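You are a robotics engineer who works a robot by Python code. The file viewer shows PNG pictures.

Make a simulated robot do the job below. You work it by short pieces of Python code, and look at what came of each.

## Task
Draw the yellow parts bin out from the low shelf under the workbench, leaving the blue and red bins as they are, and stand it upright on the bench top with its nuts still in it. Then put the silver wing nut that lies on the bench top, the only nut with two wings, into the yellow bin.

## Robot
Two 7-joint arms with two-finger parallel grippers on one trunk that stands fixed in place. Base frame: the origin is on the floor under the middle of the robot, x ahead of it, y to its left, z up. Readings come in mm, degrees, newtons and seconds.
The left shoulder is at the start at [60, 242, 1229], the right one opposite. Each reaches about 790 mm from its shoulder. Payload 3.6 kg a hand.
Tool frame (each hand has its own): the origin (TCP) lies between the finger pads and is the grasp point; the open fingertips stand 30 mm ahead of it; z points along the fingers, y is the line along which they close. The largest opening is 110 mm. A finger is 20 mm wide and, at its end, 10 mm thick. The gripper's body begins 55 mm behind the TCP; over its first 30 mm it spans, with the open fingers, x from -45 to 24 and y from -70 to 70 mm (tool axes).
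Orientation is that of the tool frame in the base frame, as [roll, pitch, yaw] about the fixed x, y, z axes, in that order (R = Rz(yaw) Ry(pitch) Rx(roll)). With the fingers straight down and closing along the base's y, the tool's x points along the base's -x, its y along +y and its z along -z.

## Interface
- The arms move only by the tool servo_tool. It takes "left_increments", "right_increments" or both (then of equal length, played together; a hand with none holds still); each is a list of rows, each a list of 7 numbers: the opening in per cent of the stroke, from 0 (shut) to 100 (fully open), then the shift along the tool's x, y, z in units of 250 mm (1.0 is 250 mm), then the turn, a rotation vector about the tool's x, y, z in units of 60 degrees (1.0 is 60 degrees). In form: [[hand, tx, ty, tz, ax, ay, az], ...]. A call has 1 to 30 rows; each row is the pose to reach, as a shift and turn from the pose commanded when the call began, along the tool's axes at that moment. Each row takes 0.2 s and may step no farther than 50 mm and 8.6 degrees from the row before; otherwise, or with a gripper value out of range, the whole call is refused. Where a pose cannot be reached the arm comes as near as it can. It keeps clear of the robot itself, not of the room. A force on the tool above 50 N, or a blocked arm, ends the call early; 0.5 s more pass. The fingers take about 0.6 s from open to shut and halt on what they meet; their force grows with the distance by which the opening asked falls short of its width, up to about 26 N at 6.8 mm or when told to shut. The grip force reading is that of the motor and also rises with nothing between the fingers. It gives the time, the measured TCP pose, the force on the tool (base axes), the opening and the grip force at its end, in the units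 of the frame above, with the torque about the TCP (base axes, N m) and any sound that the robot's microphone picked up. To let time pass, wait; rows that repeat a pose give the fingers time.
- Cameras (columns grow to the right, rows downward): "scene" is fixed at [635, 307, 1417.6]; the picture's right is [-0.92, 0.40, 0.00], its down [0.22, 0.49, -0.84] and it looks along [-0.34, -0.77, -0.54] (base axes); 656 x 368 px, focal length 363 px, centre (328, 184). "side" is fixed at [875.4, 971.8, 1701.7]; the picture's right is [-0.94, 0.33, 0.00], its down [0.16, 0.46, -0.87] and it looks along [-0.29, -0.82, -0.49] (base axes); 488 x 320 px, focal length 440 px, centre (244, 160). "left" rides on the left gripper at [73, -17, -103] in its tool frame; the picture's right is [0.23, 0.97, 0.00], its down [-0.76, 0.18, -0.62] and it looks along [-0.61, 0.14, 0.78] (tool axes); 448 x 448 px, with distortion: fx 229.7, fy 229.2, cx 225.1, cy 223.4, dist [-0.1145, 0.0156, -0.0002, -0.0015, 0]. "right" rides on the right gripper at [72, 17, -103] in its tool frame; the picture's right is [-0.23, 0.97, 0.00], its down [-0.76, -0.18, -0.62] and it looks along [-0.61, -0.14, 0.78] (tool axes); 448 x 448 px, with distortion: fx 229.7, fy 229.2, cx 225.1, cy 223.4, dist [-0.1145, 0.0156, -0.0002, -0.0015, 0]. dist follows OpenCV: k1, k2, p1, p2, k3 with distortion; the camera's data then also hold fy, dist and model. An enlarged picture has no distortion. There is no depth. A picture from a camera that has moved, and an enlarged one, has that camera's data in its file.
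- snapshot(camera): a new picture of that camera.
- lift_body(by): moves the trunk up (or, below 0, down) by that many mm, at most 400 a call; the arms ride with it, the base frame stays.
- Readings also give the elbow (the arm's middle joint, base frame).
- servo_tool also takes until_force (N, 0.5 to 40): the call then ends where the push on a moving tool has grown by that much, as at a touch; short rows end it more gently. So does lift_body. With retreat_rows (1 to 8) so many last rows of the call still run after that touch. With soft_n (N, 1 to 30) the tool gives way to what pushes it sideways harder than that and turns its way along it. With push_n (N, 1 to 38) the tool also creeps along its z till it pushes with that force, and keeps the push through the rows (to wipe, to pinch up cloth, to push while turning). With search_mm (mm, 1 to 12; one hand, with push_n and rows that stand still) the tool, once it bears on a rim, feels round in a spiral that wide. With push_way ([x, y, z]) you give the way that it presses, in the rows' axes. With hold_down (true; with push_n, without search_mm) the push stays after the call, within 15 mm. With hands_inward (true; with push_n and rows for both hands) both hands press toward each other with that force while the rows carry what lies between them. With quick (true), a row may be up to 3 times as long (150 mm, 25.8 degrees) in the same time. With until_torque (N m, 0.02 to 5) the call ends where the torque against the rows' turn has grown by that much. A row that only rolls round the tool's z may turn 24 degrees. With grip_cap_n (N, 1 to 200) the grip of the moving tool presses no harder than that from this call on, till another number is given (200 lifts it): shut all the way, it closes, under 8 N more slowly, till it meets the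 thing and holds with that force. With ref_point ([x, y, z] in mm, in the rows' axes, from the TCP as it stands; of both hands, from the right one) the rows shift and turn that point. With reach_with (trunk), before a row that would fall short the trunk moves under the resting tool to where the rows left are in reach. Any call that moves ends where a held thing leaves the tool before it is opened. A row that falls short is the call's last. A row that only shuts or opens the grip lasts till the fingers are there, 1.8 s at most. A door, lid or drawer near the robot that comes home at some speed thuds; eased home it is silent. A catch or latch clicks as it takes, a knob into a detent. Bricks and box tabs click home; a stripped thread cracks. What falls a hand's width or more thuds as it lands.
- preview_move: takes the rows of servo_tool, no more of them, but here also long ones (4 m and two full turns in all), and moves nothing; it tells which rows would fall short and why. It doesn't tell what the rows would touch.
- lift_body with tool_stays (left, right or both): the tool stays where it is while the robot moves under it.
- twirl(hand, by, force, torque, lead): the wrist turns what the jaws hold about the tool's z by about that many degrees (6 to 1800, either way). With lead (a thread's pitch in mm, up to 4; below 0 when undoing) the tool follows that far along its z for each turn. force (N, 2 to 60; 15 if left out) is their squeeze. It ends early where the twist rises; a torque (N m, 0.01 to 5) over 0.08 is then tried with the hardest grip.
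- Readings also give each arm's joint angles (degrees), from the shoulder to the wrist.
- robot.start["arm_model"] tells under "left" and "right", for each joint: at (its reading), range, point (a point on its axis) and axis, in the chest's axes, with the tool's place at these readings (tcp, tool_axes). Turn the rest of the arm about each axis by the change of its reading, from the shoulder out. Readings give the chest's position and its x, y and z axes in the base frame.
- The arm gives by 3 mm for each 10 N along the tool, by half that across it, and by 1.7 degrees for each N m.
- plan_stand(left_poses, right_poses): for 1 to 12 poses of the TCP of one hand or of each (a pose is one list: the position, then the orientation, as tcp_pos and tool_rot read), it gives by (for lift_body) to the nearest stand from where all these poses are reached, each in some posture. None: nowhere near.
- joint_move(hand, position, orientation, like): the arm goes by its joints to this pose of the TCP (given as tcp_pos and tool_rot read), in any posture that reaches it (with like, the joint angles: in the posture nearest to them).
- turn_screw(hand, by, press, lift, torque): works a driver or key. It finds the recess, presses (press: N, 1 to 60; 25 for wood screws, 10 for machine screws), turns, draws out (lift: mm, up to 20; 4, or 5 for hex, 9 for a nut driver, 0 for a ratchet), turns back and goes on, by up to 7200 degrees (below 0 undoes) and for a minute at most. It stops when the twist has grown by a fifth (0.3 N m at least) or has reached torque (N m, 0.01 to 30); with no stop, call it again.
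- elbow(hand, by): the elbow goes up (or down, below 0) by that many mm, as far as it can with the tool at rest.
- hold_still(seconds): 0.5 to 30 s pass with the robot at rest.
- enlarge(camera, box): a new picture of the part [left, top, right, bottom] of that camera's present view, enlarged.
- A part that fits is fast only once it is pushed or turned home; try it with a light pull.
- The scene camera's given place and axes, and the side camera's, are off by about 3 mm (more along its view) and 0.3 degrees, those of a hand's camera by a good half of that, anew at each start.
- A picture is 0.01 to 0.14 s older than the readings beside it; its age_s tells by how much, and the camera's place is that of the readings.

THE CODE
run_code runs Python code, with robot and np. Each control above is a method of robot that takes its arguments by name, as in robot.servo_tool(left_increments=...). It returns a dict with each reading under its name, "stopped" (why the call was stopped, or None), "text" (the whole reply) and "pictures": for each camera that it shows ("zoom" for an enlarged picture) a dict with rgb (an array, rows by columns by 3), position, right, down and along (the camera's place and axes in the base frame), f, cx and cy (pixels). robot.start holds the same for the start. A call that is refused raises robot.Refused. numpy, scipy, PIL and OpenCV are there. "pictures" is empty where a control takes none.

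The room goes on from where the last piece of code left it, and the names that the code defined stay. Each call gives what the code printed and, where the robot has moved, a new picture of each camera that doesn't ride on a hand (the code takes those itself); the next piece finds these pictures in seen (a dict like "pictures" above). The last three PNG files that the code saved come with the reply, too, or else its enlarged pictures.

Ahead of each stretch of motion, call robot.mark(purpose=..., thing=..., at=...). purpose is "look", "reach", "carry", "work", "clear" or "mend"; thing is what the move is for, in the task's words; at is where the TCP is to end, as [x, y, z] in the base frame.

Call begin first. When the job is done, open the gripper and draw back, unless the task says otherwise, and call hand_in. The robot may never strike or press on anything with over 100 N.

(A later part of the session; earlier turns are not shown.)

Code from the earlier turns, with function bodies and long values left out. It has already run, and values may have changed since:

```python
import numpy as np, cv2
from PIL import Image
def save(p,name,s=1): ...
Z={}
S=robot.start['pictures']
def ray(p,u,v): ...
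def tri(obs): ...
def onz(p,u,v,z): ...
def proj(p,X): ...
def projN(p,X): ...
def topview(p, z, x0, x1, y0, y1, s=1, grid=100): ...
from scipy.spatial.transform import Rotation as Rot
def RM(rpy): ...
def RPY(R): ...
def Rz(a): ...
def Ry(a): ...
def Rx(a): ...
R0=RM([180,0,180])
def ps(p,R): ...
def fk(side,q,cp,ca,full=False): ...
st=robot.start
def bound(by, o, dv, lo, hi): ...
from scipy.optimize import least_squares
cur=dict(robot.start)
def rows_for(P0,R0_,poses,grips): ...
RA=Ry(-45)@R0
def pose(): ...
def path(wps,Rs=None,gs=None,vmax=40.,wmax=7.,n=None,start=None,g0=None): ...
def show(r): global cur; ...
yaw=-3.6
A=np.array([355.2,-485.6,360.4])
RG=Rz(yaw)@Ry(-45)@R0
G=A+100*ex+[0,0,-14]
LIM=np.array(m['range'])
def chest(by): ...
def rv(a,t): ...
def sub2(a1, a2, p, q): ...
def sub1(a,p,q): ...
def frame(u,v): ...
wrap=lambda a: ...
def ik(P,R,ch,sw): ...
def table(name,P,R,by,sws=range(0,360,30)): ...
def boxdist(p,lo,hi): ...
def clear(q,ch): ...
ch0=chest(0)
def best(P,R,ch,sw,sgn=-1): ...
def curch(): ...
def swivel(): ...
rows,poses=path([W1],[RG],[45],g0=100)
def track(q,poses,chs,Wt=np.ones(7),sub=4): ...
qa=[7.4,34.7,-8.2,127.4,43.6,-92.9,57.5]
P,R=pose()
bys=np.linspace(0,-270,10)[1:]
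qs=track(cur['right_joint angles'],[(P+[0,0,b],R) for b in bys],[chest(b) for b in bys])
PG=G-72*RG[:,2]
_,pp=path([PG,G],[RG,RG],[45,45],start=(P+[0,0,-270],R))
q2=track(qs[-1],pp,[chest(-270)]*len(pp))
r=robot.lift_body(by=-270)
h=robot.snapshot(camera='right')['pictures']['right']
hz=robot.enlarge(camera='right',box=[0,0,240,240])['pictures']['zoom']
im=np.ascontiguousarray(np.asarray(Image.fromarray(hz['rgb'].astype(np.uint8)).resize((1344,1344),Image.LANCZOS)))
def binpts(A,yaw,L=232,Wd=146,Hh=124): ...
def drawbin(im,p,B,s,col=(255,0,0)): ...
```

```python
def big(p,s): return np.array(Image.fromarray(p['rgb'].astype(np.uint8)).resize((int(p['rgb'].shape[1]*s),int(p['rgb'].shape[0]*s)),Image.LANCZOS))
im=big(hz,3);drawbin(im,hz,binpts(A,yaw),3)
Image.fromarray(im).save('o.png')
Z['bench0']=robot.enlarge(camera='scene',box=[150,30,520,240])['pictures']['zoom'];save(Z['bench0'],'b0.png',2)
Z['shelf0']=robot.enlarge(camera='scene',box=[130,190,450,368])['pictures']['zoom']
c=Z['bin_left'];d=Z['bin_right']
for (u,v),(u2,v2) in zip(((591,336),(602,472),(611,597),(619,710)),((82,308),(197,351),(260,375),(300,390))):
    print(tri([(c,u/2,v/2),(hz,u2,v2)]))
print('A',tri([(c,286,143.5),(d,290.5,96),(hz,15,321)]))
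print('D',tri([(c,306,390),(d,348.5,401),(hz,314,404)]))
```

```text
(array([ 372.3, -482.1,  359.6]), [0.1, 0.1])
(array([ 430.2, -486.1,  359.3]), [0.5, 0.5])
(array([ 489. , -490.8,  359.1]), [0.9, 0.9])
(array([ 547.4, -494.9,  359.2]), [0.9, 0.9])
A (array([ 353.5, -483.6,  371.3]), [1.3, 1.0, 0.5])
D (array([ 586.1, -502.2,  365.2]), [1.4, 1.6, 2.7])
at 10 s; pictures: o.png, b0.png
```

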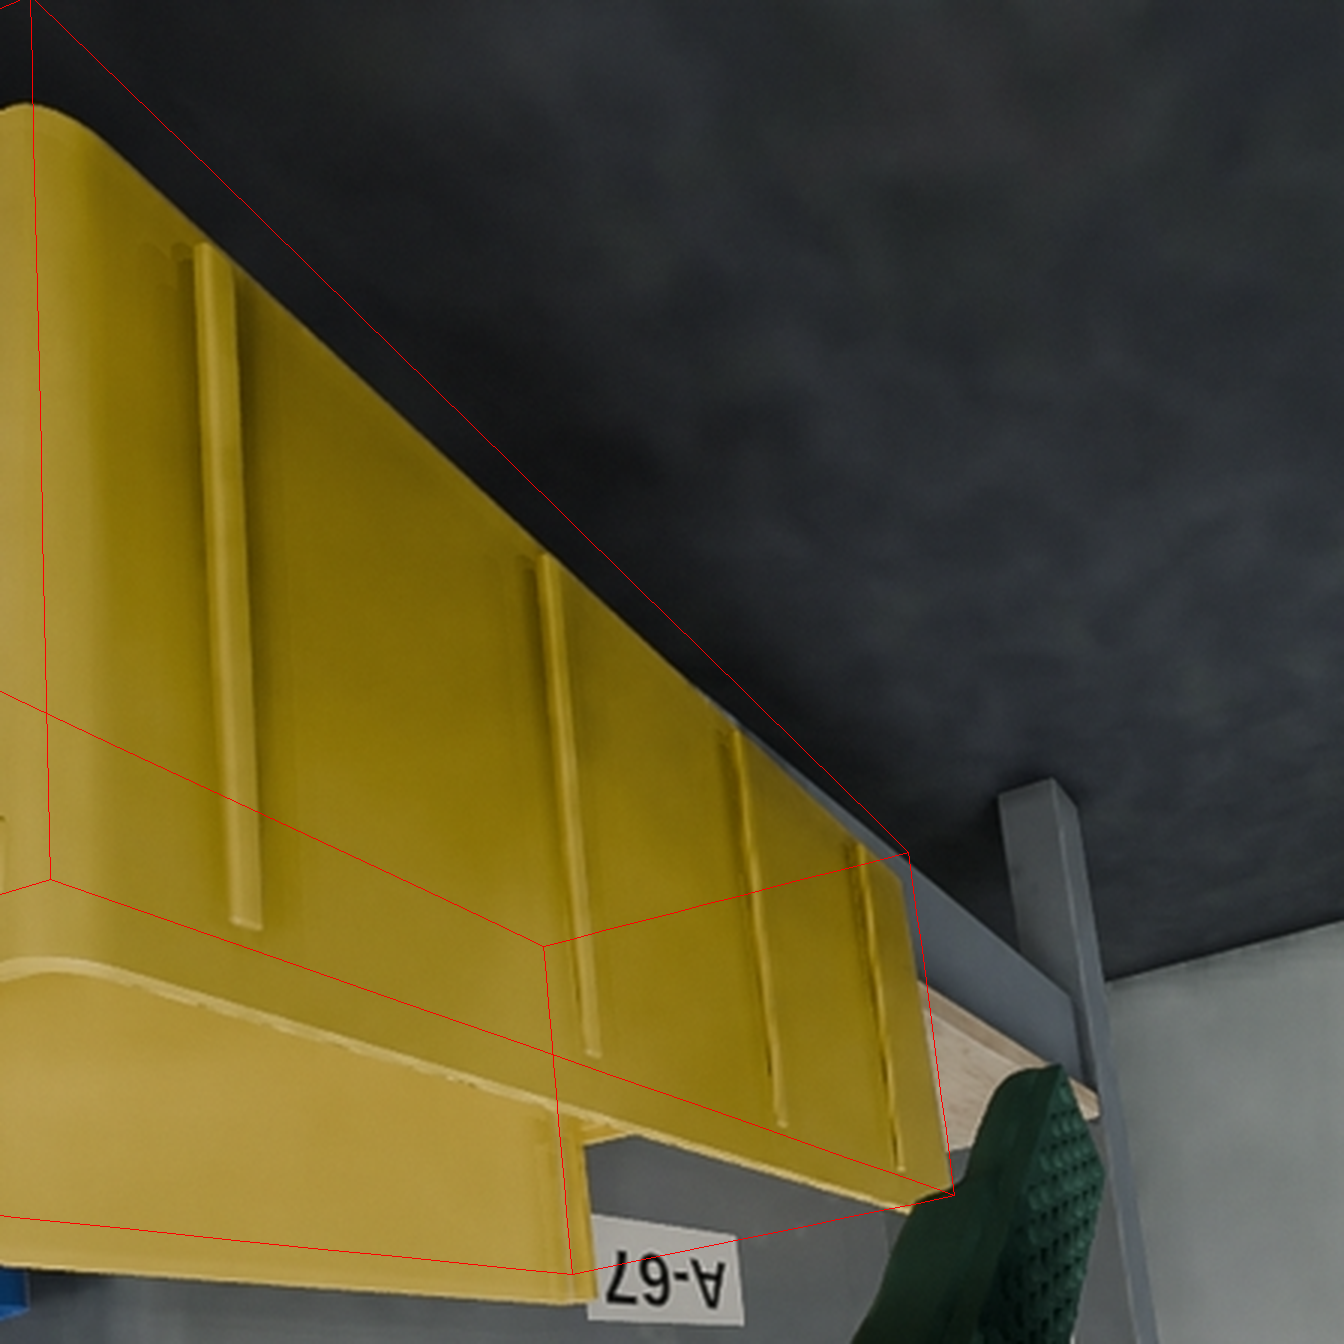

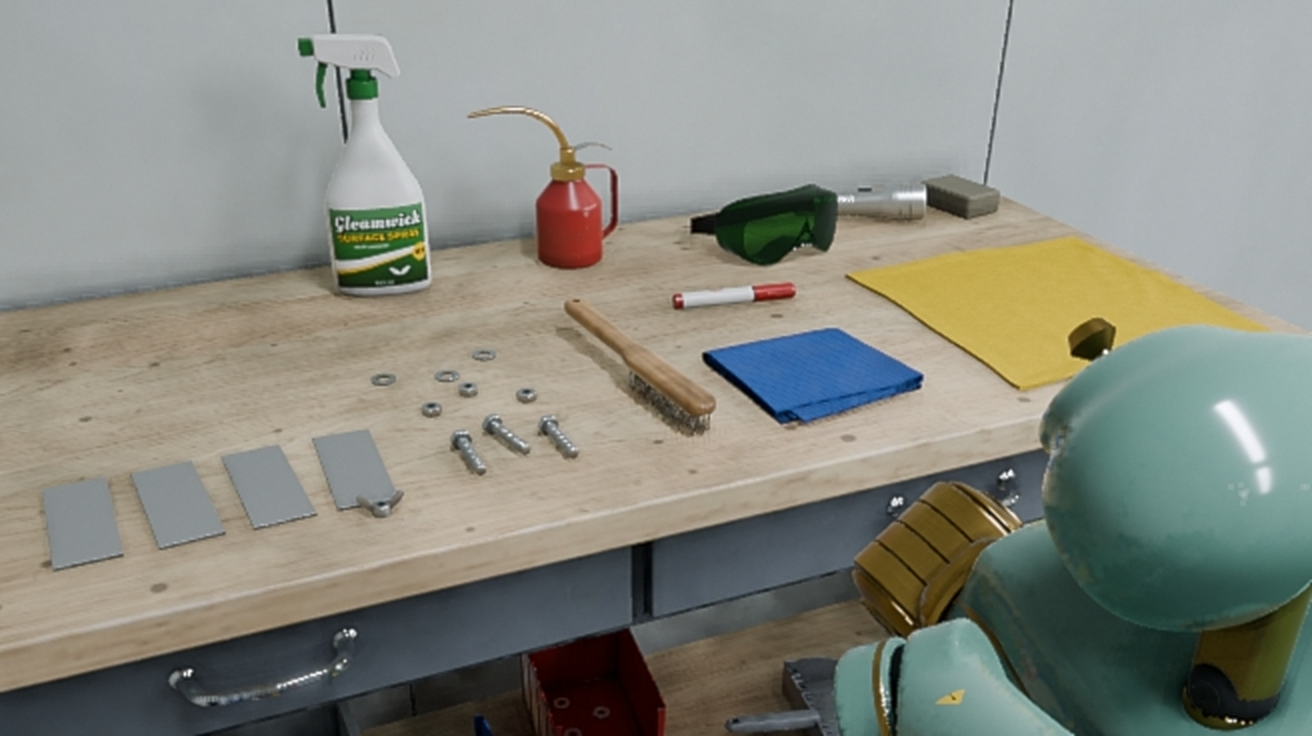

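```python
OBS=[]  # (point name, mount, picture, u, v, sigma px)
def ob(name,mount,p,u,v,s=1.5): OBS.append((name,mount,p,u,v,s))
a,b,c,d=Z['bin_scene'],Z['bin_side'],Z['bin_left'],Z['bin_right'];n=Z['nuts_scene'];w=Z['wn_right'];Sr=S['right']
for nm,pa,pb,pc,pd in (('A',(424,189),(331,162),(286,143.5),(290.5,96)),('B',(389,98),(302,94),(117,85.5),(95.5,131)),('D',(217,251),(152,196),(306,390),(348.5,401)),('Ab',(425,257),(329,233),(341,149),(298.5,68.5))):
    ob(nm,'scene',a,*pa,2);ob(nm,'side',b,*pb,2);ob(nm,'left',c,*pc,2);ob(nm,'right',d,*pd,2)
ob('A','right',hz,17,321,4);ob('Ab','right',hz,13,35,4)
ob('Db','scene',a,233,316,2);ob('Db','side',b,160,267,2);ob('Db','left',c,350.5,365,2);ob('Db','right',hz,300.5,293,2)
ob('C','scene',a,198,147,2);ob('C','side',b,134,124,2);ob('C','left',c,169,351,2);ob('C','right',hz,192,434,3)
for i,(pl,ph,pa,pb) in enumerate(zip(((591,336),(602,472),(611,597),(619,710)),((82,308),(197,351),(260,375),(300,390)),((410,203),(359,218),(308,234),(254,249)),((318,174),(275,183),(230,191),(184,199)))):
    ob(f'r{i}','left',c,pl[0]/2,pl[1]/2,1);ob(f'r{i}','right',hz,*ph,1.5);ob(f'r{i}','scene',a,*pa,1.5);ob(f'r{i}','side',b,*pb,1.5)
for nm,pa,pc,pd in (('n1',(361,201),(249,177),(197.5,162)),('n2',(324,211),(255,225),(211,218)),('n3',(288,221),(259,269),(223.5,271))):
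    ob(nm,'scene',a,*pa,1);ob(nm,'left',c,*pc,1);ob(nm,'right',d,*pd,1)
ob('wing','scene',n,213,288,1);ob('wing','right',w,239.5,223,1)
for nm,pn,pw in (('p1',(152,296),(233.5,282)),('p2',(123,302),(249.5,312)),('p3',(35,322),(296.5,396))):
    ob(nm,'scene',n,*pn,1);ob(nm,'right',w,*pw,1)
ob('p0','right',w,191,183,1)
for nm,pn,pr in (('w1',(357,79),(960,353)),('w2',(305,109),(1009,382)),('w3',(216,114),(1029,427))):
    ob(nm,'scene',n,*pn,1);ob(nm,'right',Sr,(pr[0]-896)/2-.25,pr[1]/2-.25,0.6)
ob('p4','scene',n,117,197,1);ob('p5','scene',n,196,184,1);ob('p6','scene',n,70,206,1)
KN={}
for side,z_,pp in (('right',Z['g2'],((452,573),(506,568),(626,686),(696,681))),('left',Z['g1'],((445,492),(495,481),(692,722),(747,706)))):
    P_=np.array(st[side+'_tcp_pos']);R_=RM(st[side+'_tool_rot'])
    for k,(t_,uv) in enumerate(zip(((-10,-55,30),(10,-55,30),(-10,65,30),(10,65,30)),pp)):
        KN[f'{side}{k}']=P_+R_@t_;ob(f'{side}{k}','scene',z_,uv[0]/2,uv[1]/2,4)
MS=['scene','side','left','right'];SIG={'scene':(2.5,0.2),'side':(2.5,0.2),'left':(1.4,0.12),'right':(1.4,0.12)}
def corr(p,e):
    C=np.stack([p['right'],p['down'],p['along']],1);C2=C@Rot.from_rotvec(np.radians(e[3:])).as_matrix()
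    return {**p,'position':p['position']+C@e[:3],'right':C2[:,0],'down':C2[:,1],'along':C2[:,2]}
GROUPS=[['A','B','C','D'],['Ab','Db'],['r0','r1','r2','r3'],['n1','n2','n3'],['p0','p1','p2','p3','p4','p5','p6','w1','w2','w3']]
def bundle():
    names=sorted({o[0] for o in OBS}-set(KN));X0=[]
    for nm in names:
        oo=[(o[2],o[3],o[4]) for o in OBS if o[0]==nm]
        X0.append(tri(oo)[0] if len(oo)>1 else onz(*oo[0],890))
    def res(x):
        E={k:x[6*i:6*i+6] for i,k in enumerate(MS)};X=dict(zip(names,x[24:].reshape(-1,3)));X.update(KN)
        r=[(proj(corr(p,E[mt]),X[nm])-[u,v])/s for nm,mt,p,u,v,s in OBS]
        for k in MS: r+=[E[k][:3]/(SIG[k][0]*np.array([1,1,1.6])),E[k][3:]/SIG[k][1]]
        for g in GROUPS:
            z=np.array([X[k][2] for k in g]);r.append((z-z.mean())/0.4)
        return np.concatenate(r)
    f=least_squares(res,np.r_[np.zeros(24),np.ravel(X0)],loss='soft_l1')
    cov=np.linalg.inv(f.jac.T@f.jac);sd_=np.sqrt(np.diag(cov))
    return {k:f.x[6*i:6*i+6] for i,k in enumerate(MS)},dict(zip(names,f.x[24:].reshape(-1,3))),dict(zip(names,sd_[24:].reshape(-1,3))),f
EE,X,SD,f=bundle()
print('rms',np.sqrt(np.mean(f.fun**2)))
for k in EE: print(k,EE[k].round(2))
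for k in X: print(k,X[k].round(1),SD[k].round(1))
```

```text
rms 0.3594791039931447
scene [ 0.24 -0.82 -2.92  0.45 -0.03  0.03]
side [ 0.11 -0.47  0.07  0.12  0.04 -0.01]
left [-0.05  0.01  0.82  0.01 -0.04  0.04]
right [ 0.57 -0.78  0.12 -0.09  0.13 -0.03]
A [ 354.6 -482.8  371.7] [1.5 2.2 1.8]
Ab [ 357.  -484.9  250.6] [1.6 2.3 2.3]
B [ 345.1 -627.3  371.7] [1.7 2.5 1.9]
C [ 575.3 -642.   371.7] [1.9 2.8 1.9]
D [ 585.4 -497.9  371.7] [1.8 2.4 1.9]
Db [ 581.3 -499.7  250.5] [2.1 2.5 2.3]
n1 [ 403.2 -583.   259.9] [1.6 2.6 2.9]
n2 [ 448.3 -585.9  259.9] [1.6 2.6 2.9]
n3 [ 492.6 -589.3  259.9] [1.6 2.6 2.9]
p0 [ 452.  -580.9  901.2] [1.1 1.9 1.4]
p1 [ 501.3 -583.3  901.2] [1.  1.9 1.3]
p2 [ 517.8 -583.   901.2] [1.  1.9 1.3]
p3 [ 567.2 -580.7  901.3] [1.  1.9 1.3]
p4 [ 494.5 -712.2  901.2] [1.2 2.9 1.4]
p5 [ 444.9 -709.9  901.2] [1.3 2.9 1.4]
p6 [ 523.7 -711.9  901.2] [1.2 2.8 1.4]
r0 [ 373.1 -482.   359. ] [1.4 1.9 1.4]
r1 [ 430.6 -485.7  359. ] [1.5 1.9 1.4]
r2 [ 488.9 -489.8  359. ] [1.6 1.9 1.4]
r3 [ 547.4 -494.1  359.1] [1.6 1.9 1.4]
w1 [ 301.  -824.1  901.2] [1.5 3.1 1.4]
w2 [ 348.7 -791.5  901.1] [1.4 2.9 1.4]
w3 [ 407.1 -807.4  901.2] [1.4 3.  1.4]
wing [ 469.5 -566.9  907.8] [1.  1.8 1.4]
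at 10 s; pictures: none, as the robot has not moved
```

```python
BOX={'top':([-450,-1140,862],[1005,-490,902]),'drawer':([-350,-1100,740],[910,-538,862]),'handle':([-70,-540,785],[90,-505,830]),'handle2':([505,-540,785],[660,-505,830]),'clutter':([-450,-1140,900],[215,-570,945]),'bolts':([280,-760,900],[500,-555,925]),'shelf':([-350,-1100,190],[950,-520,250])}
yaw=-3.9;ex=Rz(yaw)@[1,0,0];ey=Rz(yaw)@[0,1,0]
A=np.array([354.,-483.5,371.5])
RG=Rz(yaw)@Ry(-45)@R0
G=A+102*ex+[0,0,-14];PG=G-82*RG[:,2];print(G,PG)
chn=curch();qn=np.array(cur['right_joint angles'])
def rep(qs,chs,every=1):
    for i,(q,ch) in enumerate(zip(qs,chs)):
        if i%every and i!=len(qs)-1: continue
        P,R,pts,cl=clear(q,ch);u=pts[5]-pts[1];d=np.linalg.norm(u);u/=d
        sw=round(np.degrees(sub1(u,np.array([0,0,1.])-u*u[2],pts[3]-pts[1]))%360)
        print('  ',P.round().astype(int),q.round().astype(int),'E',pts[3].round().astype(int),'sw',sw,'d',round(d),list(cl.values()),'mg',round(np.minimum(q-LIM[:,0],LIM[:,1]-q).min()))
PL=np.array([538.,-731,1008])
for sw in (125,):
    q1,mg,E=best(PG,RG,chn,sw);print('joint move',sw)
    rep([qn+(q1-qn)*t for t in np.linspace(0,1,6)],[chn]*6)
    _,pp=path([G],[RG],[45],start=(PG,RG));qs=track(q1,pp,[chn]*len(pp));rep(qs,[chn]*len(pp),5)
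    _,pp=path([G+[0,12,16],[465,-330,400],[490,-295,520]],[RG,RA,RA],[0,0,0],start=(G,RG));qs=track(qs[-1],pp,[chn]*len(pp));rep(qs,[chn]*len(pp),2)
    bys=np.linspace(-270,-170,5)[1:];qs=track(qs[-1],[(np.array([490,-295,520+b+270]),RA) for b in bys],[chest(b) for b in bys]);rep(qs,[chest(b) for b in bys],3)
    ch=chest(-170)
    _,pp=path([[620,-290,830],[640,-300,1040],[620,-500,1075],PL+[0,0,35]],[RA]*4,[0]*4,start=(np.array([490,-295,620.]),RA));qs=track(qs[-1],pp,[ch]*len(pp));rep(qs,[ch]*len(pp),2)
print('servo instead')
_,pp=path([PG,G],[RG,RG],[45,45]);rep(track(qn,pp,[chn]*len(pp)),[chn]*len(pp))
```

```text
[ 455.76379644 -490.43755965  357.5       ] [ 397.91531228 -486.49384564  415.48275606]
joint move 125
   [ 396 -357  419] [-13  22   0 101  10 -23  27] E [  16 -358  707] sw 116 d 426 [108, 116, 170] mg 43
   [ 397 -391  412] [-11  21   6  98  22 -25  13] E [  22 -355  701] sw 117 d 437 [114, 122, 148] mg 44
   [ 397 -420  408] [-10  20  11  95  35 -28  -1] E [  28 -352  697] sw 119 d 448 [118, 127, 135] mg 43
   [ 396 -445  407] [ -8  19  16  92  48 -30 -14] E [  34 -348  692] sw 120 d 459 [122, 132, 130] mg 42
   [ 397 -466  409] [ -6  18  21  89  61 -33 -28] E [  40 -345  688] sw 123 d 469 [127, 134, 131] mg 41
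   [ 398 -487  416] [ -5  16  27  86  74 -35 -41] E [  46 -341  684] sw 125 d 479 [131, 128, 137] mg 39
rows 4 max step 26.9
   [ 408 -487  405] [ -2  17  26  82  74 -34 -43] E [  59 -343  679] sw 127 d 490 [131, 133, 127] mg 40
   [ 456 -490  358] [ 12  18  22  62  82 -30 -59] E [ 130 -347  662] sw 137 d 544 [138, 148, 79] mg 41
rows 11 max step 42.3
   [ 456 -487  362] [ 11  18  21  64  79 -30 -56] E [ 125 -346  663] sw 137 d 539 [138, 148, 84] mg 41
   [ 457 -440  383] [  6  12  22  78  63 -33 -40] E [  99 -315  658] sw 143 d 503 [159, 173, 106] mg 35
   [ 461 -359  392] [  5   0  22  88  48 -36 -34] E [  89 -251  651] sw 163 d 472 [188, 227, 148] mg 23
   [ 469 -317  417] [  4  -8  22  96  40 -42 -30] E [  86 -210  654] sw 178 d 444 [196, 241, 195] mg 15
   [ 484 -297  487] [  5 -15  23 112  34 -57 -20] E [  90 -173  658] sw 190 d 384 [197, 218, 228] mg 8
   [ 490 -295  520] [  6 -16  23 118  34 -65 -16] E [  97 -165  659] sw 193 d 359 [197, 208, 209] mg 7
   [ 490 -295  545] [  6 -16  23 117  33 -66 -16] E [  97 -165  679] sw 194 d 363 [202, 200, 196] mg 7
   [ 490 -295  620] [  6 -16  24 112  31 -67 -15] E [  97 -166  751] sw 197 d 384 [221, 173, 163] mg 7
rows 31 max step 48.5
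   [ 492 -295  622] [  7 -16  24 112  30 -67 -15] E [  99 -165  751] sw 197 d 384 [221, 172, 161] mg 7
   [ 504 -294  634] [  9 -17  24 113  30 -70 -13] E [ 112 -164  751] sw 199 d 381 [221, 167, 154] mg 6
   [ 535 -292  669] [ 16 -17  24 113  28 -78  -9] E [ 147 -161  752] sw 201 d 378 [222, 156, 144] mg 6
   [ 577 -291  725] [ 27 -18  24 114  26 -90  -3] E [ 204 -158  763] sw 204 d 378 [223, 149, 134] mg 5
   [ 610 -290  793] [  39  -19   25  113   26 -103    3] E [ 262 -153  788] sw 207 d 379 [226, 151, 130] mg 4
   [ 625 -290  867] [  51  -21   27  114   26 -117    7] E [ 314 -143  827] sw 211 d 376 [231, 173, 130] mg 2
   [ 635 -293  960] [  68  -23   30  112   25 -133   12] E [ 368 -133  893] sw 217 d 384 [233, 224, 134] mg 0
   [ 640 -298 1031] [  81  -23   33  107   23 -141   16] E [ 398 -133  953] sw 221 d 403 [233, 263, 161] mg 0
   [ 638 -329 1055] [  88  -20   38  104   24 -145   15] E [ 412 -150  980] sw 225 d 414 [233, 259, 157] mg 3
   [ 630 -416 1070] [  95   -9   46   98   29 -149   10] E [ 431 -211 1011] sw 230 d 439 [233, 220, 140] mg 14
   [ 619 -505 1075] [  98    4   50   87   33 -149    5] E [ 431 -284 1030] sw 233 d 475 [184, 180, 145] mg 15
   [ 602 -579 1072] [ 100   16   51   77   36 -146    0] E [ 416 -348 1039] sw 232 d 506 [140, 145, 142] mg 18
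   [ 576 -648 1063] [ 100   28   51   65   38 -141   -6] E [ 387 -408 1045] sw 230 d 537 [107, 115, 133] mg 23
   [ 554 -699 1052] [ 101   38   49   54   40 -134  -12] E [ 354 -452 1051] sw 227 d 562 [96, 104, 120] mg 30
   [ 541 -724 1045] [ 102   44   47   46   40 -129  -16] E [ 333 -473 1056] sw 225 d 575 [97, 105, 107] mg 35
   [ 538 -731 1043] [ 102   45   46   44   40 -127  -17] E [ 327 -478 1059] sw 224 d 578 [96, 104, 104] mg 37
servo instead
rows 8 max step 41.8
   [ 396 -371  419] [-13  25   0 100  11 -21  27] E [  19 -371  711] sw 111 d 431 [95, 103, 162] mg 44
   [ 396 -413  418] [-13  32   0  96  15 -17  28] E [  30 -404  725] sw 99 d 444 [59, 67, 146] mg 48
   [ 396 -454  418] [-12  38  -1  91  18 -11  28] E [  43 -434  741] sw 89 d 462 [26, 34, 139] mg 53
   [ 397 -480  417] [-12  43  -2  87  20  -7  29] E [  55 -451  751] sw 84 d 475 [6, 14, 138] mg 54
   [ 400 -487  413] [-10  44  -4  85  20  -6  29] E [  62 -454  751] sw 82 d 482 [3, 11, 135] mg 56
   [ 422 -490  392] [ -2  44 -10  77  20  -3  28] E [  91 -452  736] sw 85 d 506 [14, 22, 113] mg 64
   [ 448 -490  365] [  9  42 -19  66  20   1  28] E [ 130 -444  719] sw 87 d 536 [38, 46, 87] mg 64
   [ 456 -490  358] [ 12  42 -22  62  20   3  28] E [ 142 -441  715] sw 87 d 544 [42, 50, 79] mg 60
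at 10 s; pictures: none, as the robot has not moved
```

```python
for sw in (100,110):
    q1,mg,E=best(PG,RG,chn,sw);print('joint move',sw)
    rep([qn+(q1-qn)*t for t in np.linspace(0,1,6)],[chn]*6)
    _,pp=path([G],[RG],[45],start=(PG,RG));qs=track(q1,pp,[chn]*len(pp));rep(qs,[chn]*len(pp),5)
    _,pp=path([G+[0,12,16],[465,-340,400],[490,-310,520]],[RG,RA,RA],[0,0,0],start=(G,RG));qs=track(qs[-1],pp,[chn]*len(pp));rep(qs,[chn]*len(pp),4)
    bys=np.linspace(-270,-170,5)[1:];qs=track(qs[-1],[(np.array([490,-310,520+b+270]),RA) for b in bys],[chest(b) for b in bys])
    ch=chest(-170)
    _,pp=path([[620,-310,830],[640,-320,1040],[620,-500,1075],PL+[0,0,35]],[RA]*4,[0]*4,start=(np.array([490,-310,620.]),RA));qs=track(qs[-1],pp,[ch]*len(pp));rep(qs,[ch]*len(pp),3)
```

```text
joint move 100
   [ 396 -357  419] [-13  22   0 101  10 -23  27] E [  16 -358  707] sw 116 d 426 [108, 116, 170] mg 43
   [ 393 -379  412] [-12  24   2  98  21 -21  16] E [  21 -369  709] sw 111 d 437 [98, 106, 152] mg 46
   [ 392 -403  408] [-12  26   4  95  33 -20   6] E [  26 -379  712] sw 107 d 448 [87, 95, 138] mg 49
   [ 393 -429  407] [-11  28   6  92  44 -19  -5] E [  31 -390  715] sw 104 d 459 [77, 85, 130] mg 51
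   [ 395 -457  410] [-11  30   8  89  56 -18 -15] E [  36 -400  719] sw 102 d 469 [66, 74, 131] mg 53
   [ 398 -487  416] [-10  32  10  86  68 -17 -26] E [  42 -410  723] sw 100 d 479 [56, 64, 137] mg 55
rows 4 max step 26.9
   [ 408 -487  405] [ -7  33   7  82  69 -15 -28] E [  55 -412  718] sw 101 d 490 [57, 65, 127] mg 56
   [ 456 -490  357] [  9  33  -5  62  99 -11 -60] E [ 127 -410  694] sw 105 d 544 [78, 86, 79] mg 56
rows 11 max step 41.2
   [ 456 -488  362] [  9  36  -9  64  95  -7 -53] E [ 126 -421  702] sw 100 d 539 [65, 73, 84] mg 59
   [ 462 -363  392] [  2  10  11  88  40 -29 -18] E [  78 -301  660] sw 147 d 473 [167, 189, 145] mg 33
   [ 484 -312  488] [  1  -1  14 112  32 -53  -6] E [  71 -240  656] sw 172 d 386 [192, 205, 216] mg 22
   [ 490 -310  520] [  2  -2  15 117  33 -61  -2] E [  76 -236  655] sw 174 d 362 [192, 194, 197] mg 21
rows 31 max step 47.2
   [ 492 -310  622] [  3  -3  15 112  31 -64  -1] E [  78 -235  744] sw 179 d 386 [194, 159, 148] mg 20
   [ 516 -310  648] [  8  -3  15 112  32 -71   2] E [ 106 -234  741] sw 181 d 382 [194, 147, 133] mg 20
   [ 575 -310  723] [ 23  -3  15 113  34 -89  10] E [ 185 -232  747] sw 186 d 381 [195, 130, 116] mg 20
   [ 619 -310  823] [  40   -5   17  113   37 -111   18] E [ 273 -222  780] sw 192 d 381 [201, 138, 110] mg 18
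   [ 634 -313  950] [  62  -11   22  112   42 -139   27] E [ 362 -195  859] sw 203 d 386 [219, 192, 113] mg 12
   [ 640 -321 1042] [  80  -14   28  105   42 -153   31] E [ 408 -180  943] sw 212 d 411 [233, 236, 152] mg 9
   [ 630 -425 1070] [  90   -3   39   97   47 -159   25] E [ 428 -244  988] sw 220 d 443 [202, 194, 139] mg 5
   [ 610 -546 1074] [  94   16   43   82   53 -154   17] E [ 414 -345 1010] sw 220 d 492 [123, 129, 144] mg 10
   [ 575 -650 1064] [  94   34   41   65   56 -143    5] E [ 369 -431 1023] sw 215 d 538 [77, 85, 133] mg 21
   [ 546 -715 1048] [  96   46   38   49   55 -131   -7] E [ 325 -479 1039] sw 211 d 570 [79, 87, 112] mg 33
   [ 538 -731 1043] [  97   49   36   44   54 -127  -11] E [ 313 -490 1046] sw 209 d 578 [79, 87, 104] mg 37
joint move 110
   [ 396 -357  419] [-13  22   0 101  10 -23  27] E [  16 -358  707] sw 116 d 426 [108, 116, 170] mg 43
   [ 394 -384  411] [-12  23   4  98  22 -23  15] E [  21 -363  706] sw 113 d 437 [104, 112, 150] mg 46
   [ 393 -409  407] [-11  23   7  95  34 -23   2] E [  25 -368  706] sw 111 d 448 [100, 108, 136] mg 46
   [ 394 -435  406] [-10  24  10  92  47 -23 -10] E [  30 -373  706] sw 110 d 459 [96, 104, 129] mg 47
   [ 395 -460  409] [ -9  25  13  89  59 -24 -22] E [  35 -378  706] sw 110 d 469 [92, 100, 131] mg 48
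   [ 398 -487  416] [ -9  26  17  86  72 -24 -34] E [  39 -383  706] sw 110 d 479 [87, 95, 137] mg 49
rows 4 max step 26.9
   [ 408 -487  405] [ -6  26  15  82  73 -23 -36] E [  52 -384  701] sw 112 d 490 [90, 98, 127] mg 49
   [ 456 -490  358] [ 10  26   8  62  89 -20 -57] E [ 124 -380  677] sw 121 d 544 [107, 118, 79] mg 49
rows 11 max step 41.2
   [ 456 -488  362] [  8  26   8  64  85 -20 -53] E [ 119 -382  679] sw 119 d 539 [103, 115, 84] mg 49
   [ 462 -363  392] [  3   6  15  88  44 -31 -25] E [  81 -283  656] sw 153 d 473 [176, 207, 145] mg 29
   [ 484 -312  488] [  3  -6  18 112  34 -55 -11] E [  77 -218  655] sw 177 d 386 [195, 205, 216] mg 17
   [ 490 -310  520] [  4  -7  18 117  34 -63  -7] E [  83 -213  654] sw 179 d 362 [195, 194, 197] mg 16
rows 31 max step 47.2
   [ 492 -310  622] [  4  -7  19 112  32 -66  -6] E [  85 -212  744] sw 184 d 386 [204, 159, 148] mg 16
   [ 516 -310  648] [ 10  -7  19 112  32 -73  -3] E [ 113 -211  742] sw 187 d 382 [204, 147, 133] mg 16
   [ 575 -310  723] [ 24  -8  19 113  32 -90   5] E [ 191 -209  750] sw 191 d 381 [205, 130, 116] mg 15
   [ 619 -310  823] [  41   -9   20  113   35 -111   14] E [ 278 -201  785] sw 197 d 381 [210, 138, 110] mg 14
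   [ 634 -313  950] [  64  -14   25  112   37 -137   22] E [ 365 -178  867] sw 208 d 386 [226, 197, 113] mg 9
   [ 640 -321 1042] [  82  -16   30  105   36 -150   26] E [ 408 -169  950] sw 216 d 411 [233, 243, 152] mg 7
   [ 630 -425 1070] [  91   -5   41   97   42 -156   20] E [ 429 -236  995] sw 224 d 443 [213, 201, 139] mg 8
   [ 610 -546 1074] [  95   14   45   82   47 -152   12] E [ 418 -336 1018] sw 225 d 492 [135, 140, 144] mg 12
   [ 575 -650 1064] [  96   32   44   65   51 -143    2] E [ 375 -424 1030] sw 220 d 538 [86, 94, 133] mg 21
   [ 546 -715 1048] [  97   45   41   49   50 -131   -9] E [ 331 -475 1043] sw 215 d 570 [84, 92, 112] mg 33
   [ 538 -731 1043] [  98   48   39   44   50 -127  -13] E [ 317 -486 1049] sw 214 d 578 [84, 92, 104] mg 37
at 10 s; pictures: none, as the robot has not moved
```

```python
PG=G-95*RG[:,2]
q1,mg,E=best(PG,RG,chn,108)
robot.mark(purpose='reach',thing='yellow parts bin',at=[float(v) for v in PG])
r=robot.joint_move(hand='right',position=[float(v) for v in PG],orientation=[float(v) for v in RPY(RG)],like=[float(v) for v in q1])
show(r);print(swivel(),PG)
H2=robot.snapshot(camera='right')['pictures']['right']
im=big(H2,2.5);drawbin(im,corr(H2,EE['right']),binpts(A,yaw,231,145,122),2.5);Image.fromarray(im).save('o.png')
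```

```text
stopped None
time_s 11.7
right_tcp_pos [388.2, -485.5, 424.3]
right_tool_rot [-179.9, 44.7, 176.1]
right_force [0.4, -0.4, 0.3]
right_torque [-0.02, -0.03, -0.02]
right_finger_gap 48.8
right_gripper_force 0.0
right_joint angles [-12.3, 27.5, 16.2, 90.2, 68.1, -23.0, -27.8]
right_elbow [27.3, -391.2, 715.8]
left_tcp_pos [348.2, -26.6, 873.0]
left_force [-0.2, 0.1, -0.1]
chest position [150.8, -0.2, 957.8]
trunk travel left (down, up) [-74.0, 689.0]
(105, 465, array([ 169., -242.,  950.])) [ 388.74421113 -485.86862269  424.67514421]
at 12 s; pictures: scene, side, o.png
```

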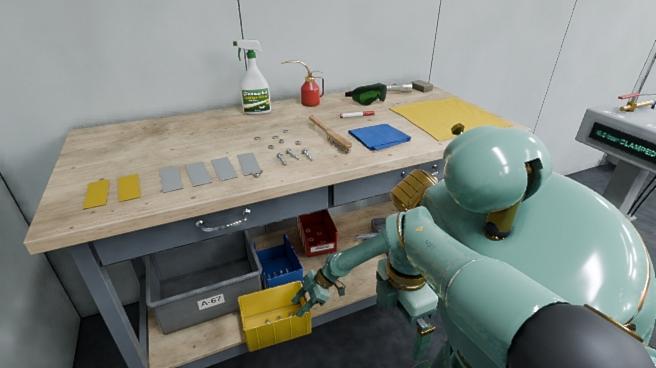

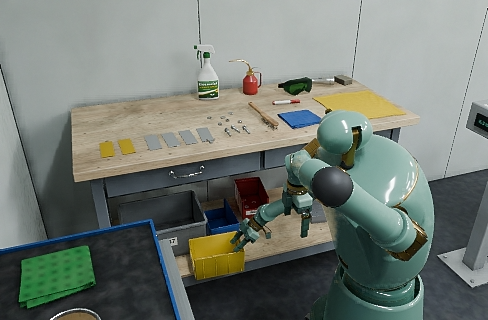

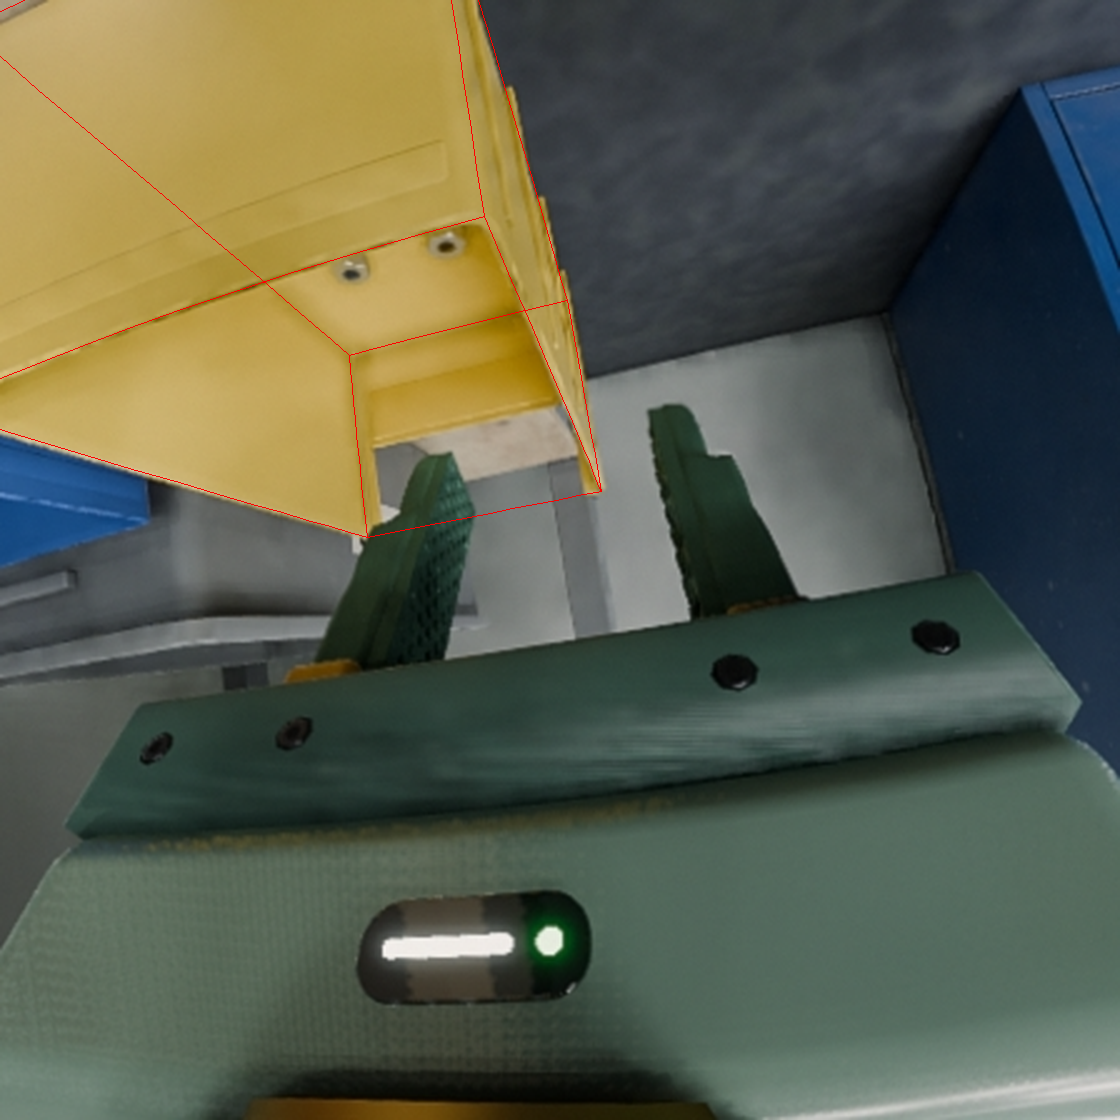

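```python
G=A+102*ex-1.0*ey+[0,0,-13.5]
rows,poses=path([G],[RG],[22],g0=45,vmax=25)
rows.append(list(rows[-1]))
rows.append([0.]+rows[-1][1:]);rows.append(list(rows[-1]))
robot.mark(purpose='reach',thing='yellow parts bin',at=[float(v) for v in G])
r=robot.servo_tool(right_increments=rows);show(r);print(swivel(),G)
H3=robot.snapshot(camera='right')['pictures']['right']
im=big(H3,2);drawbin(im,corr(H3,EE['right']),binpts(A,yaw,231,145,122),2);Image.fromarray(im).save('o.png')
z=robot.enlarge(camera='scene',box=[225,255,365,360])['pictures']['zoom'];save(z,'z.png',2)
```

```text
rows 6 max step 20.7
stopped None
time_s 14.2
right_tcp_pos [457.2, -492.6, 358.5]
right_tool_rot [-179.0, 45.4, 177.1]
right_force [0.6, 2.2, 4.3]
right_torque [-0.51, 0.06, -0.06]
right_finger_gap 2.9
right_gripper_force 26.5
right_joint angles [9.0, 28.9, 3.1, 62.8, 91.2, -15.8, -57.2]
right_elbow [123.6, -393.6, 681.7]
left_tcp_pos [348.0, -26.3, 872.9]
left_force [0.8, -0.3, 0.8]
chest position [148.8, 0.6, 960.9]
trunk travel left (down, up) [-74.0, 689.0]
left_mean force [0.32, 0.04, 0.11]
right_mean force [-0.24, 0.6, 1.35]
right joints allow a turn about the tool's z of [280.0, -110.0]
(114, 543, array([ 167., -241.,  953.])) [ 455.69578115 -491.43524393  358.        ]
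at 14 s; pictures: scene, side, o.png, z.png
```

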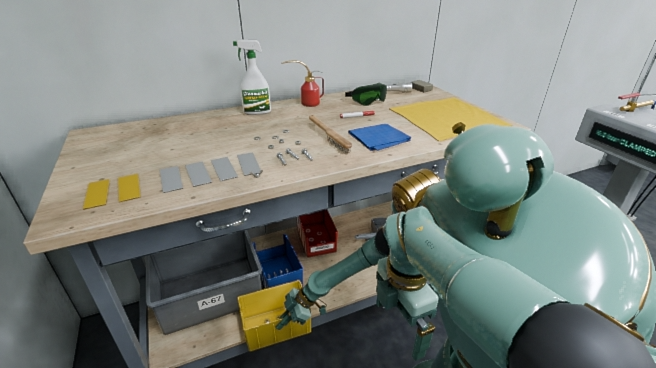

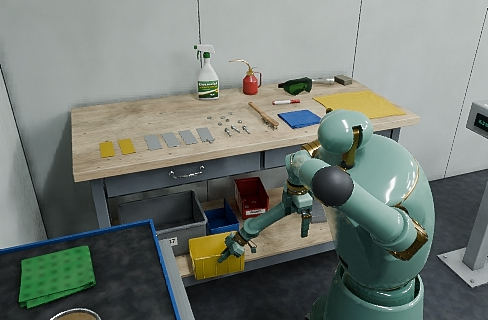

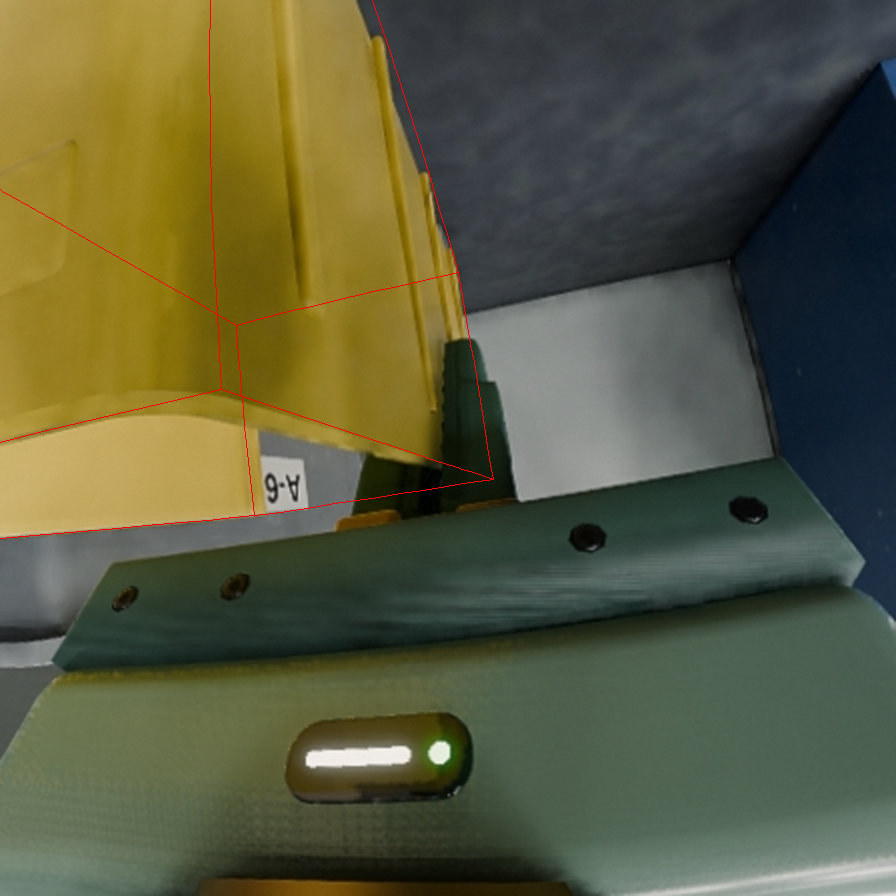

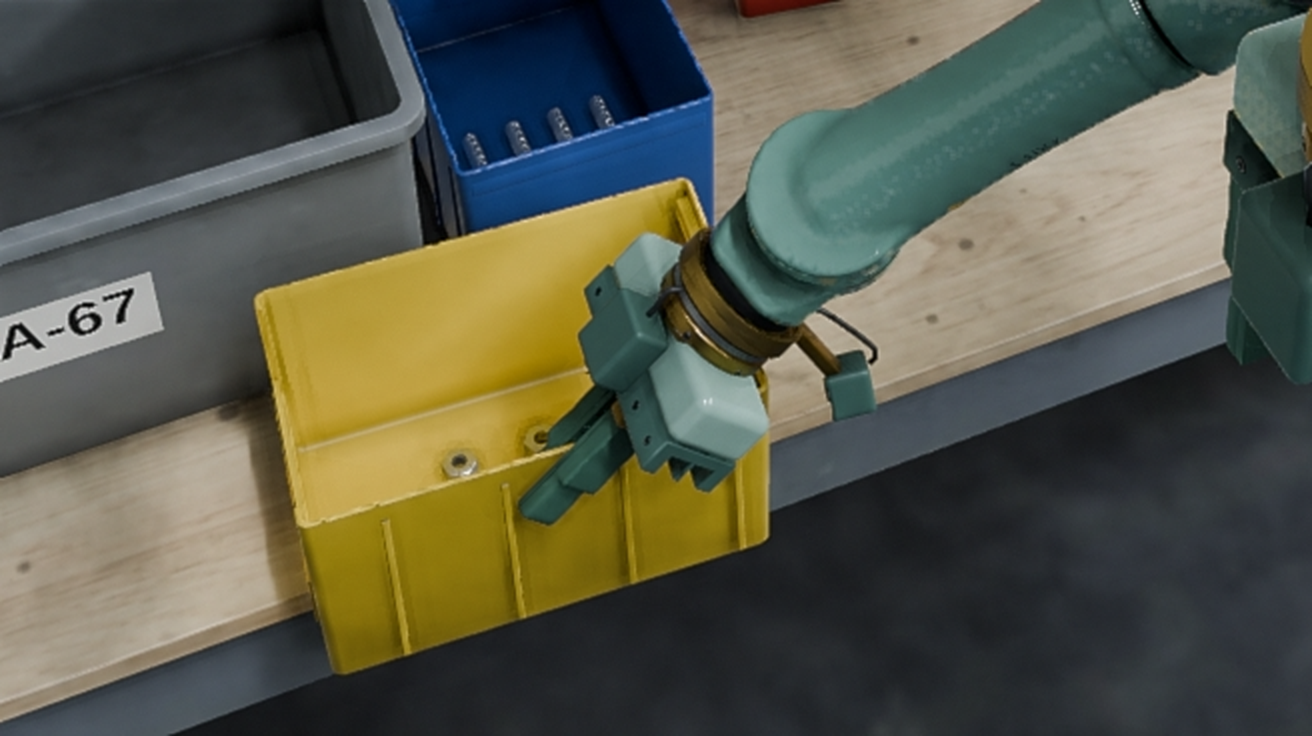

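```python
robot.mark(purpose='carry',thing='yellow parts bin',at=[456,-478,378])
rows,poses=path([G+[0,13,20]],[RG],[0],g0=0,n=3,start=(G,RG))
r=robot.servo_tool(right_increments=rows);show(r)
H4=robot.snapshot(camera='right')['pictures']['right']
Image.fromarray(np.hstack([big(H3,1.5),big(H4,1.5)])).save('o.png')
z=robot.enlarge(camera='scene',box=[225,255,365,360])['pictures']['zoom'];save(z,'z.png',2)
```

```text
rows 3 max step 10.4
stopped None
time_s 15.4
right_tcp_pos [457.7, -478.3, 378.1]
right_tool_rot [179.2, 45.3, 175.6]
right_force [0.2, 0.1, -3.6]
right_torque [0.3, -0.03, -0.05]
right_finger_gap 2.9
right_gripper_force 26.0
right_joint angles [4.8, 29.3, 4.2, 72.2, 71.7, -17.4, -34.2]
right_elbow [105.6, -395.5, 686.8]
left_tcp_pos [348.3, -26.9, 872.9]
left_force [-0.1, -0.4, 0.7]
chest position [149.6, -1.3, 961.9]
trunk travel left (down, up) [-74.0, 689.0]
right joints allow a turn about the tool's z of [290.0, -330.0]
at 15 s; pictures: scene, side, o.png, z.png
```

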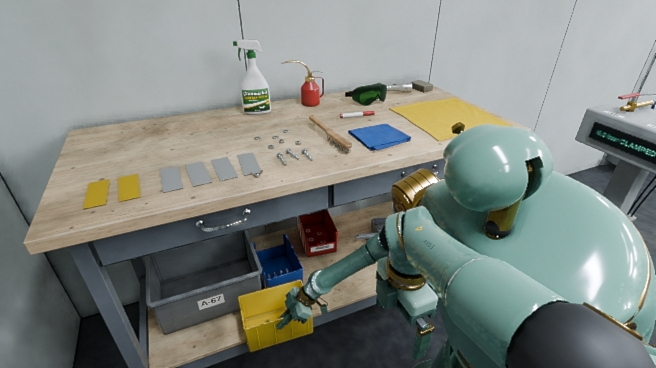

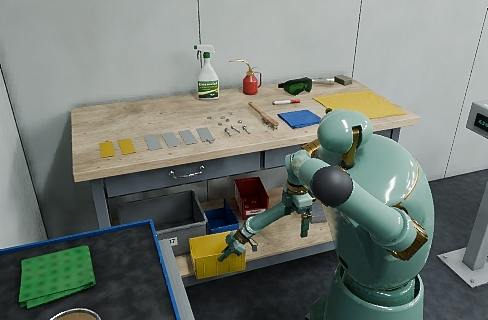

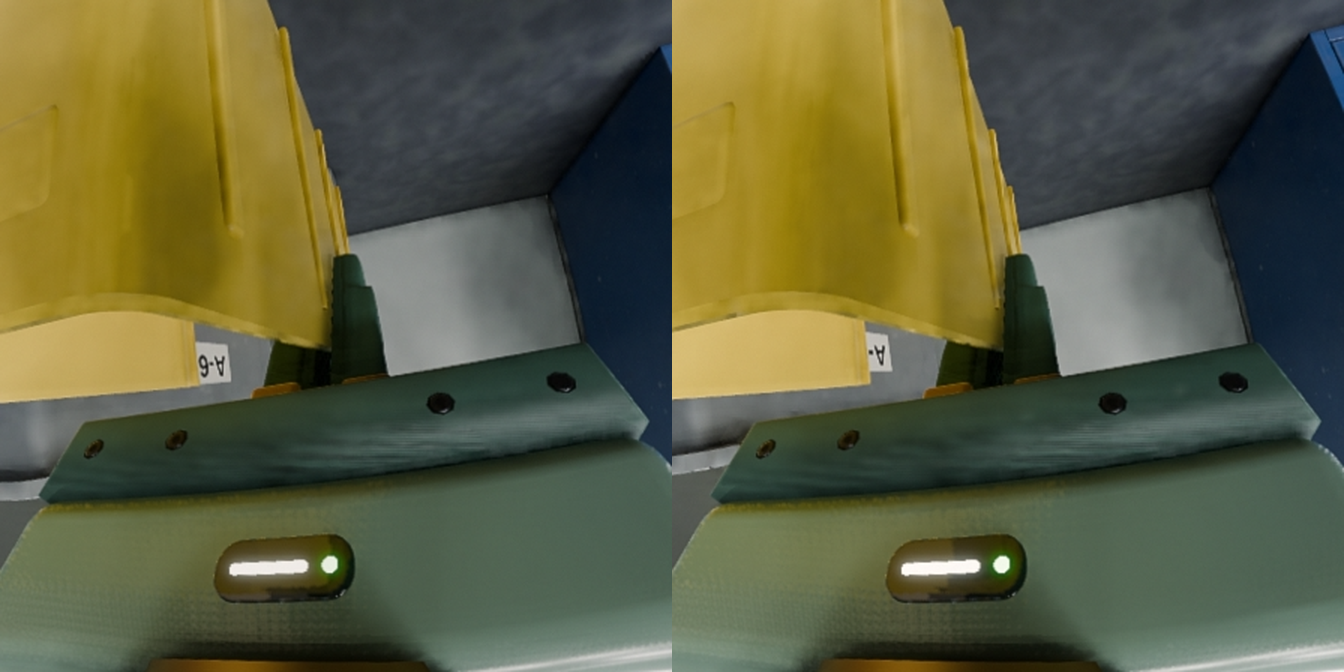

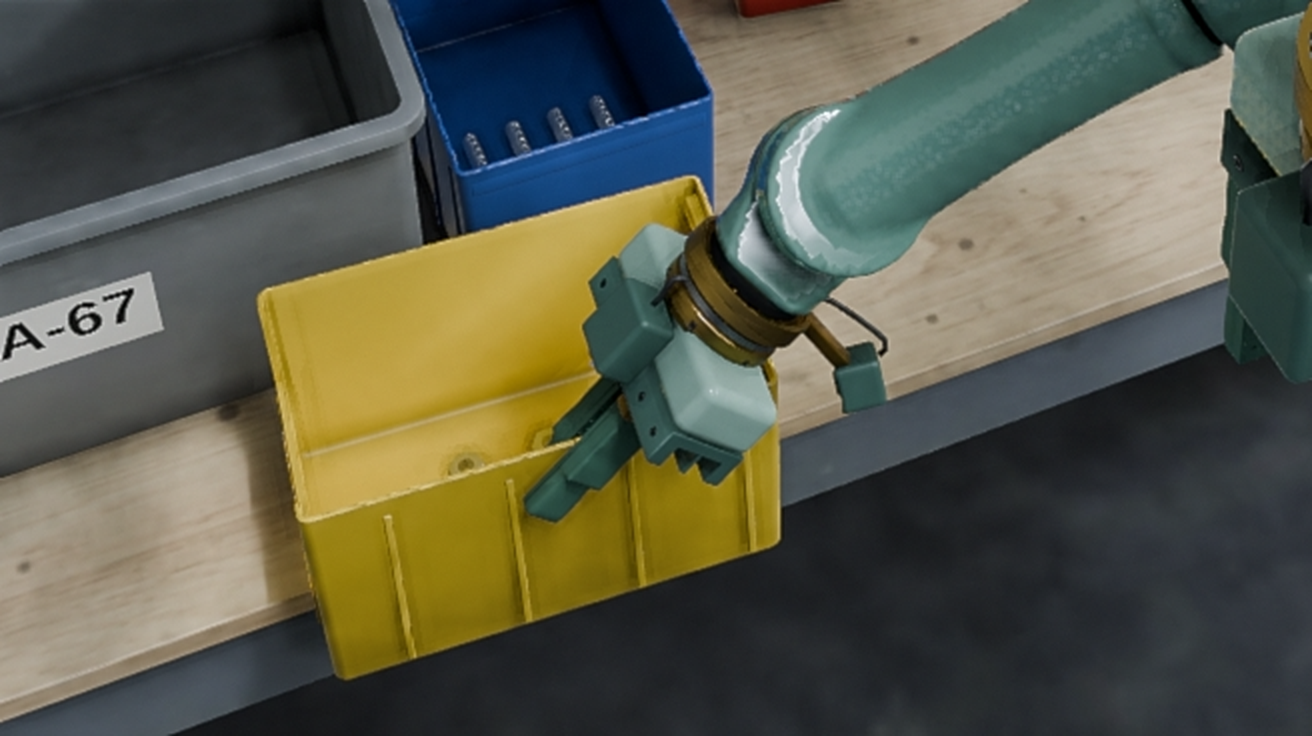

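```python
C1=G+[0,13,20]
W2=np.array([510.,-315,520])
rows,poses=path([[472,-350,405],W2],[Rz(-1.5)@RA,RA],[0,0],g0=0,vmax=30,start=(C1,RG))
qs=track(cur['right_joint angles'],poses,[curch()]*len(poses));rep(qs,[curch()]*len(poses),3)
t=robot.preview_move(right_increments=rows)['text'];print(t)
if 'every row' in t:
    robot.mark(purpose='carry',thing='yellow parts bin',at=[float(v) for v in W2])
    r=robot.servo_tool(right_increments=rows);show(r);print(swivel())
    H5=robot.snapshot(camera='right')['pictures']['right']
    Image.fromarray(np.hstack([big(H4,1.5),big(H5,1.5)])).save('o.png')
```

```text
rows 12 max step 31.8
   [ 456 -473  378] [  5  28   6  73  68 -18 -32] E [ 102 -390  685] sw 117 d 518 [92, 103, 100] mg 51
   [ 462 -393  388] [  3  11  13  85  46 -28 -22] E [  85 -311  660] sw 144 d 483 [160, 181, 125] mg 34
   [ 477 -339  418] [  4   2  15  95  36 -38 -17] E [  83 -259  653] sw 164 d 449 [184, 224, 180] mg 25
   [ 503 -316  498] [  6  -4  17 111  33 -58  -7] E [  93 -230  650] sw 177 d 387 [191, 197, 207] mg 19
   [ 510 -315  520] [  7  -4  17 115  33 -64  -4] E [ 100 -228  648] sw 178 d 372 [192, 189, 193] mg 19
every row is in reach
stopped None
time_s 18.0
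right_tcp_pos [510.0, -315.1, 519.3]
right_tool_rot [179.6, 45.3, 179.7]
right_force [-0.3, 0.1, -3.8]
right_torque [0.26, 0.02, -0.02]
right_finger_gap 2.9
right_gripper_force 25.9
right_joint angles [6.2, -2.8, 16.2, 115.7, 33.7, -63.4, -2.4]
right_elbow [94.8, -235.5, 646.4]
left_tcp_pos [348.3, -26.8, 872.8]
left_force [-0.2, 0.9, -1.2]
chest position [150.3, -1.0, 960.4]
trunk travel left (down, up) [-74.0, 689.0]
right joints allow a turn about the tool's z of [0.0, -320.0]
(176, 369, array([ 168., -242.,  952.]))
at 18 s; pictures: scene, side, o.png
```

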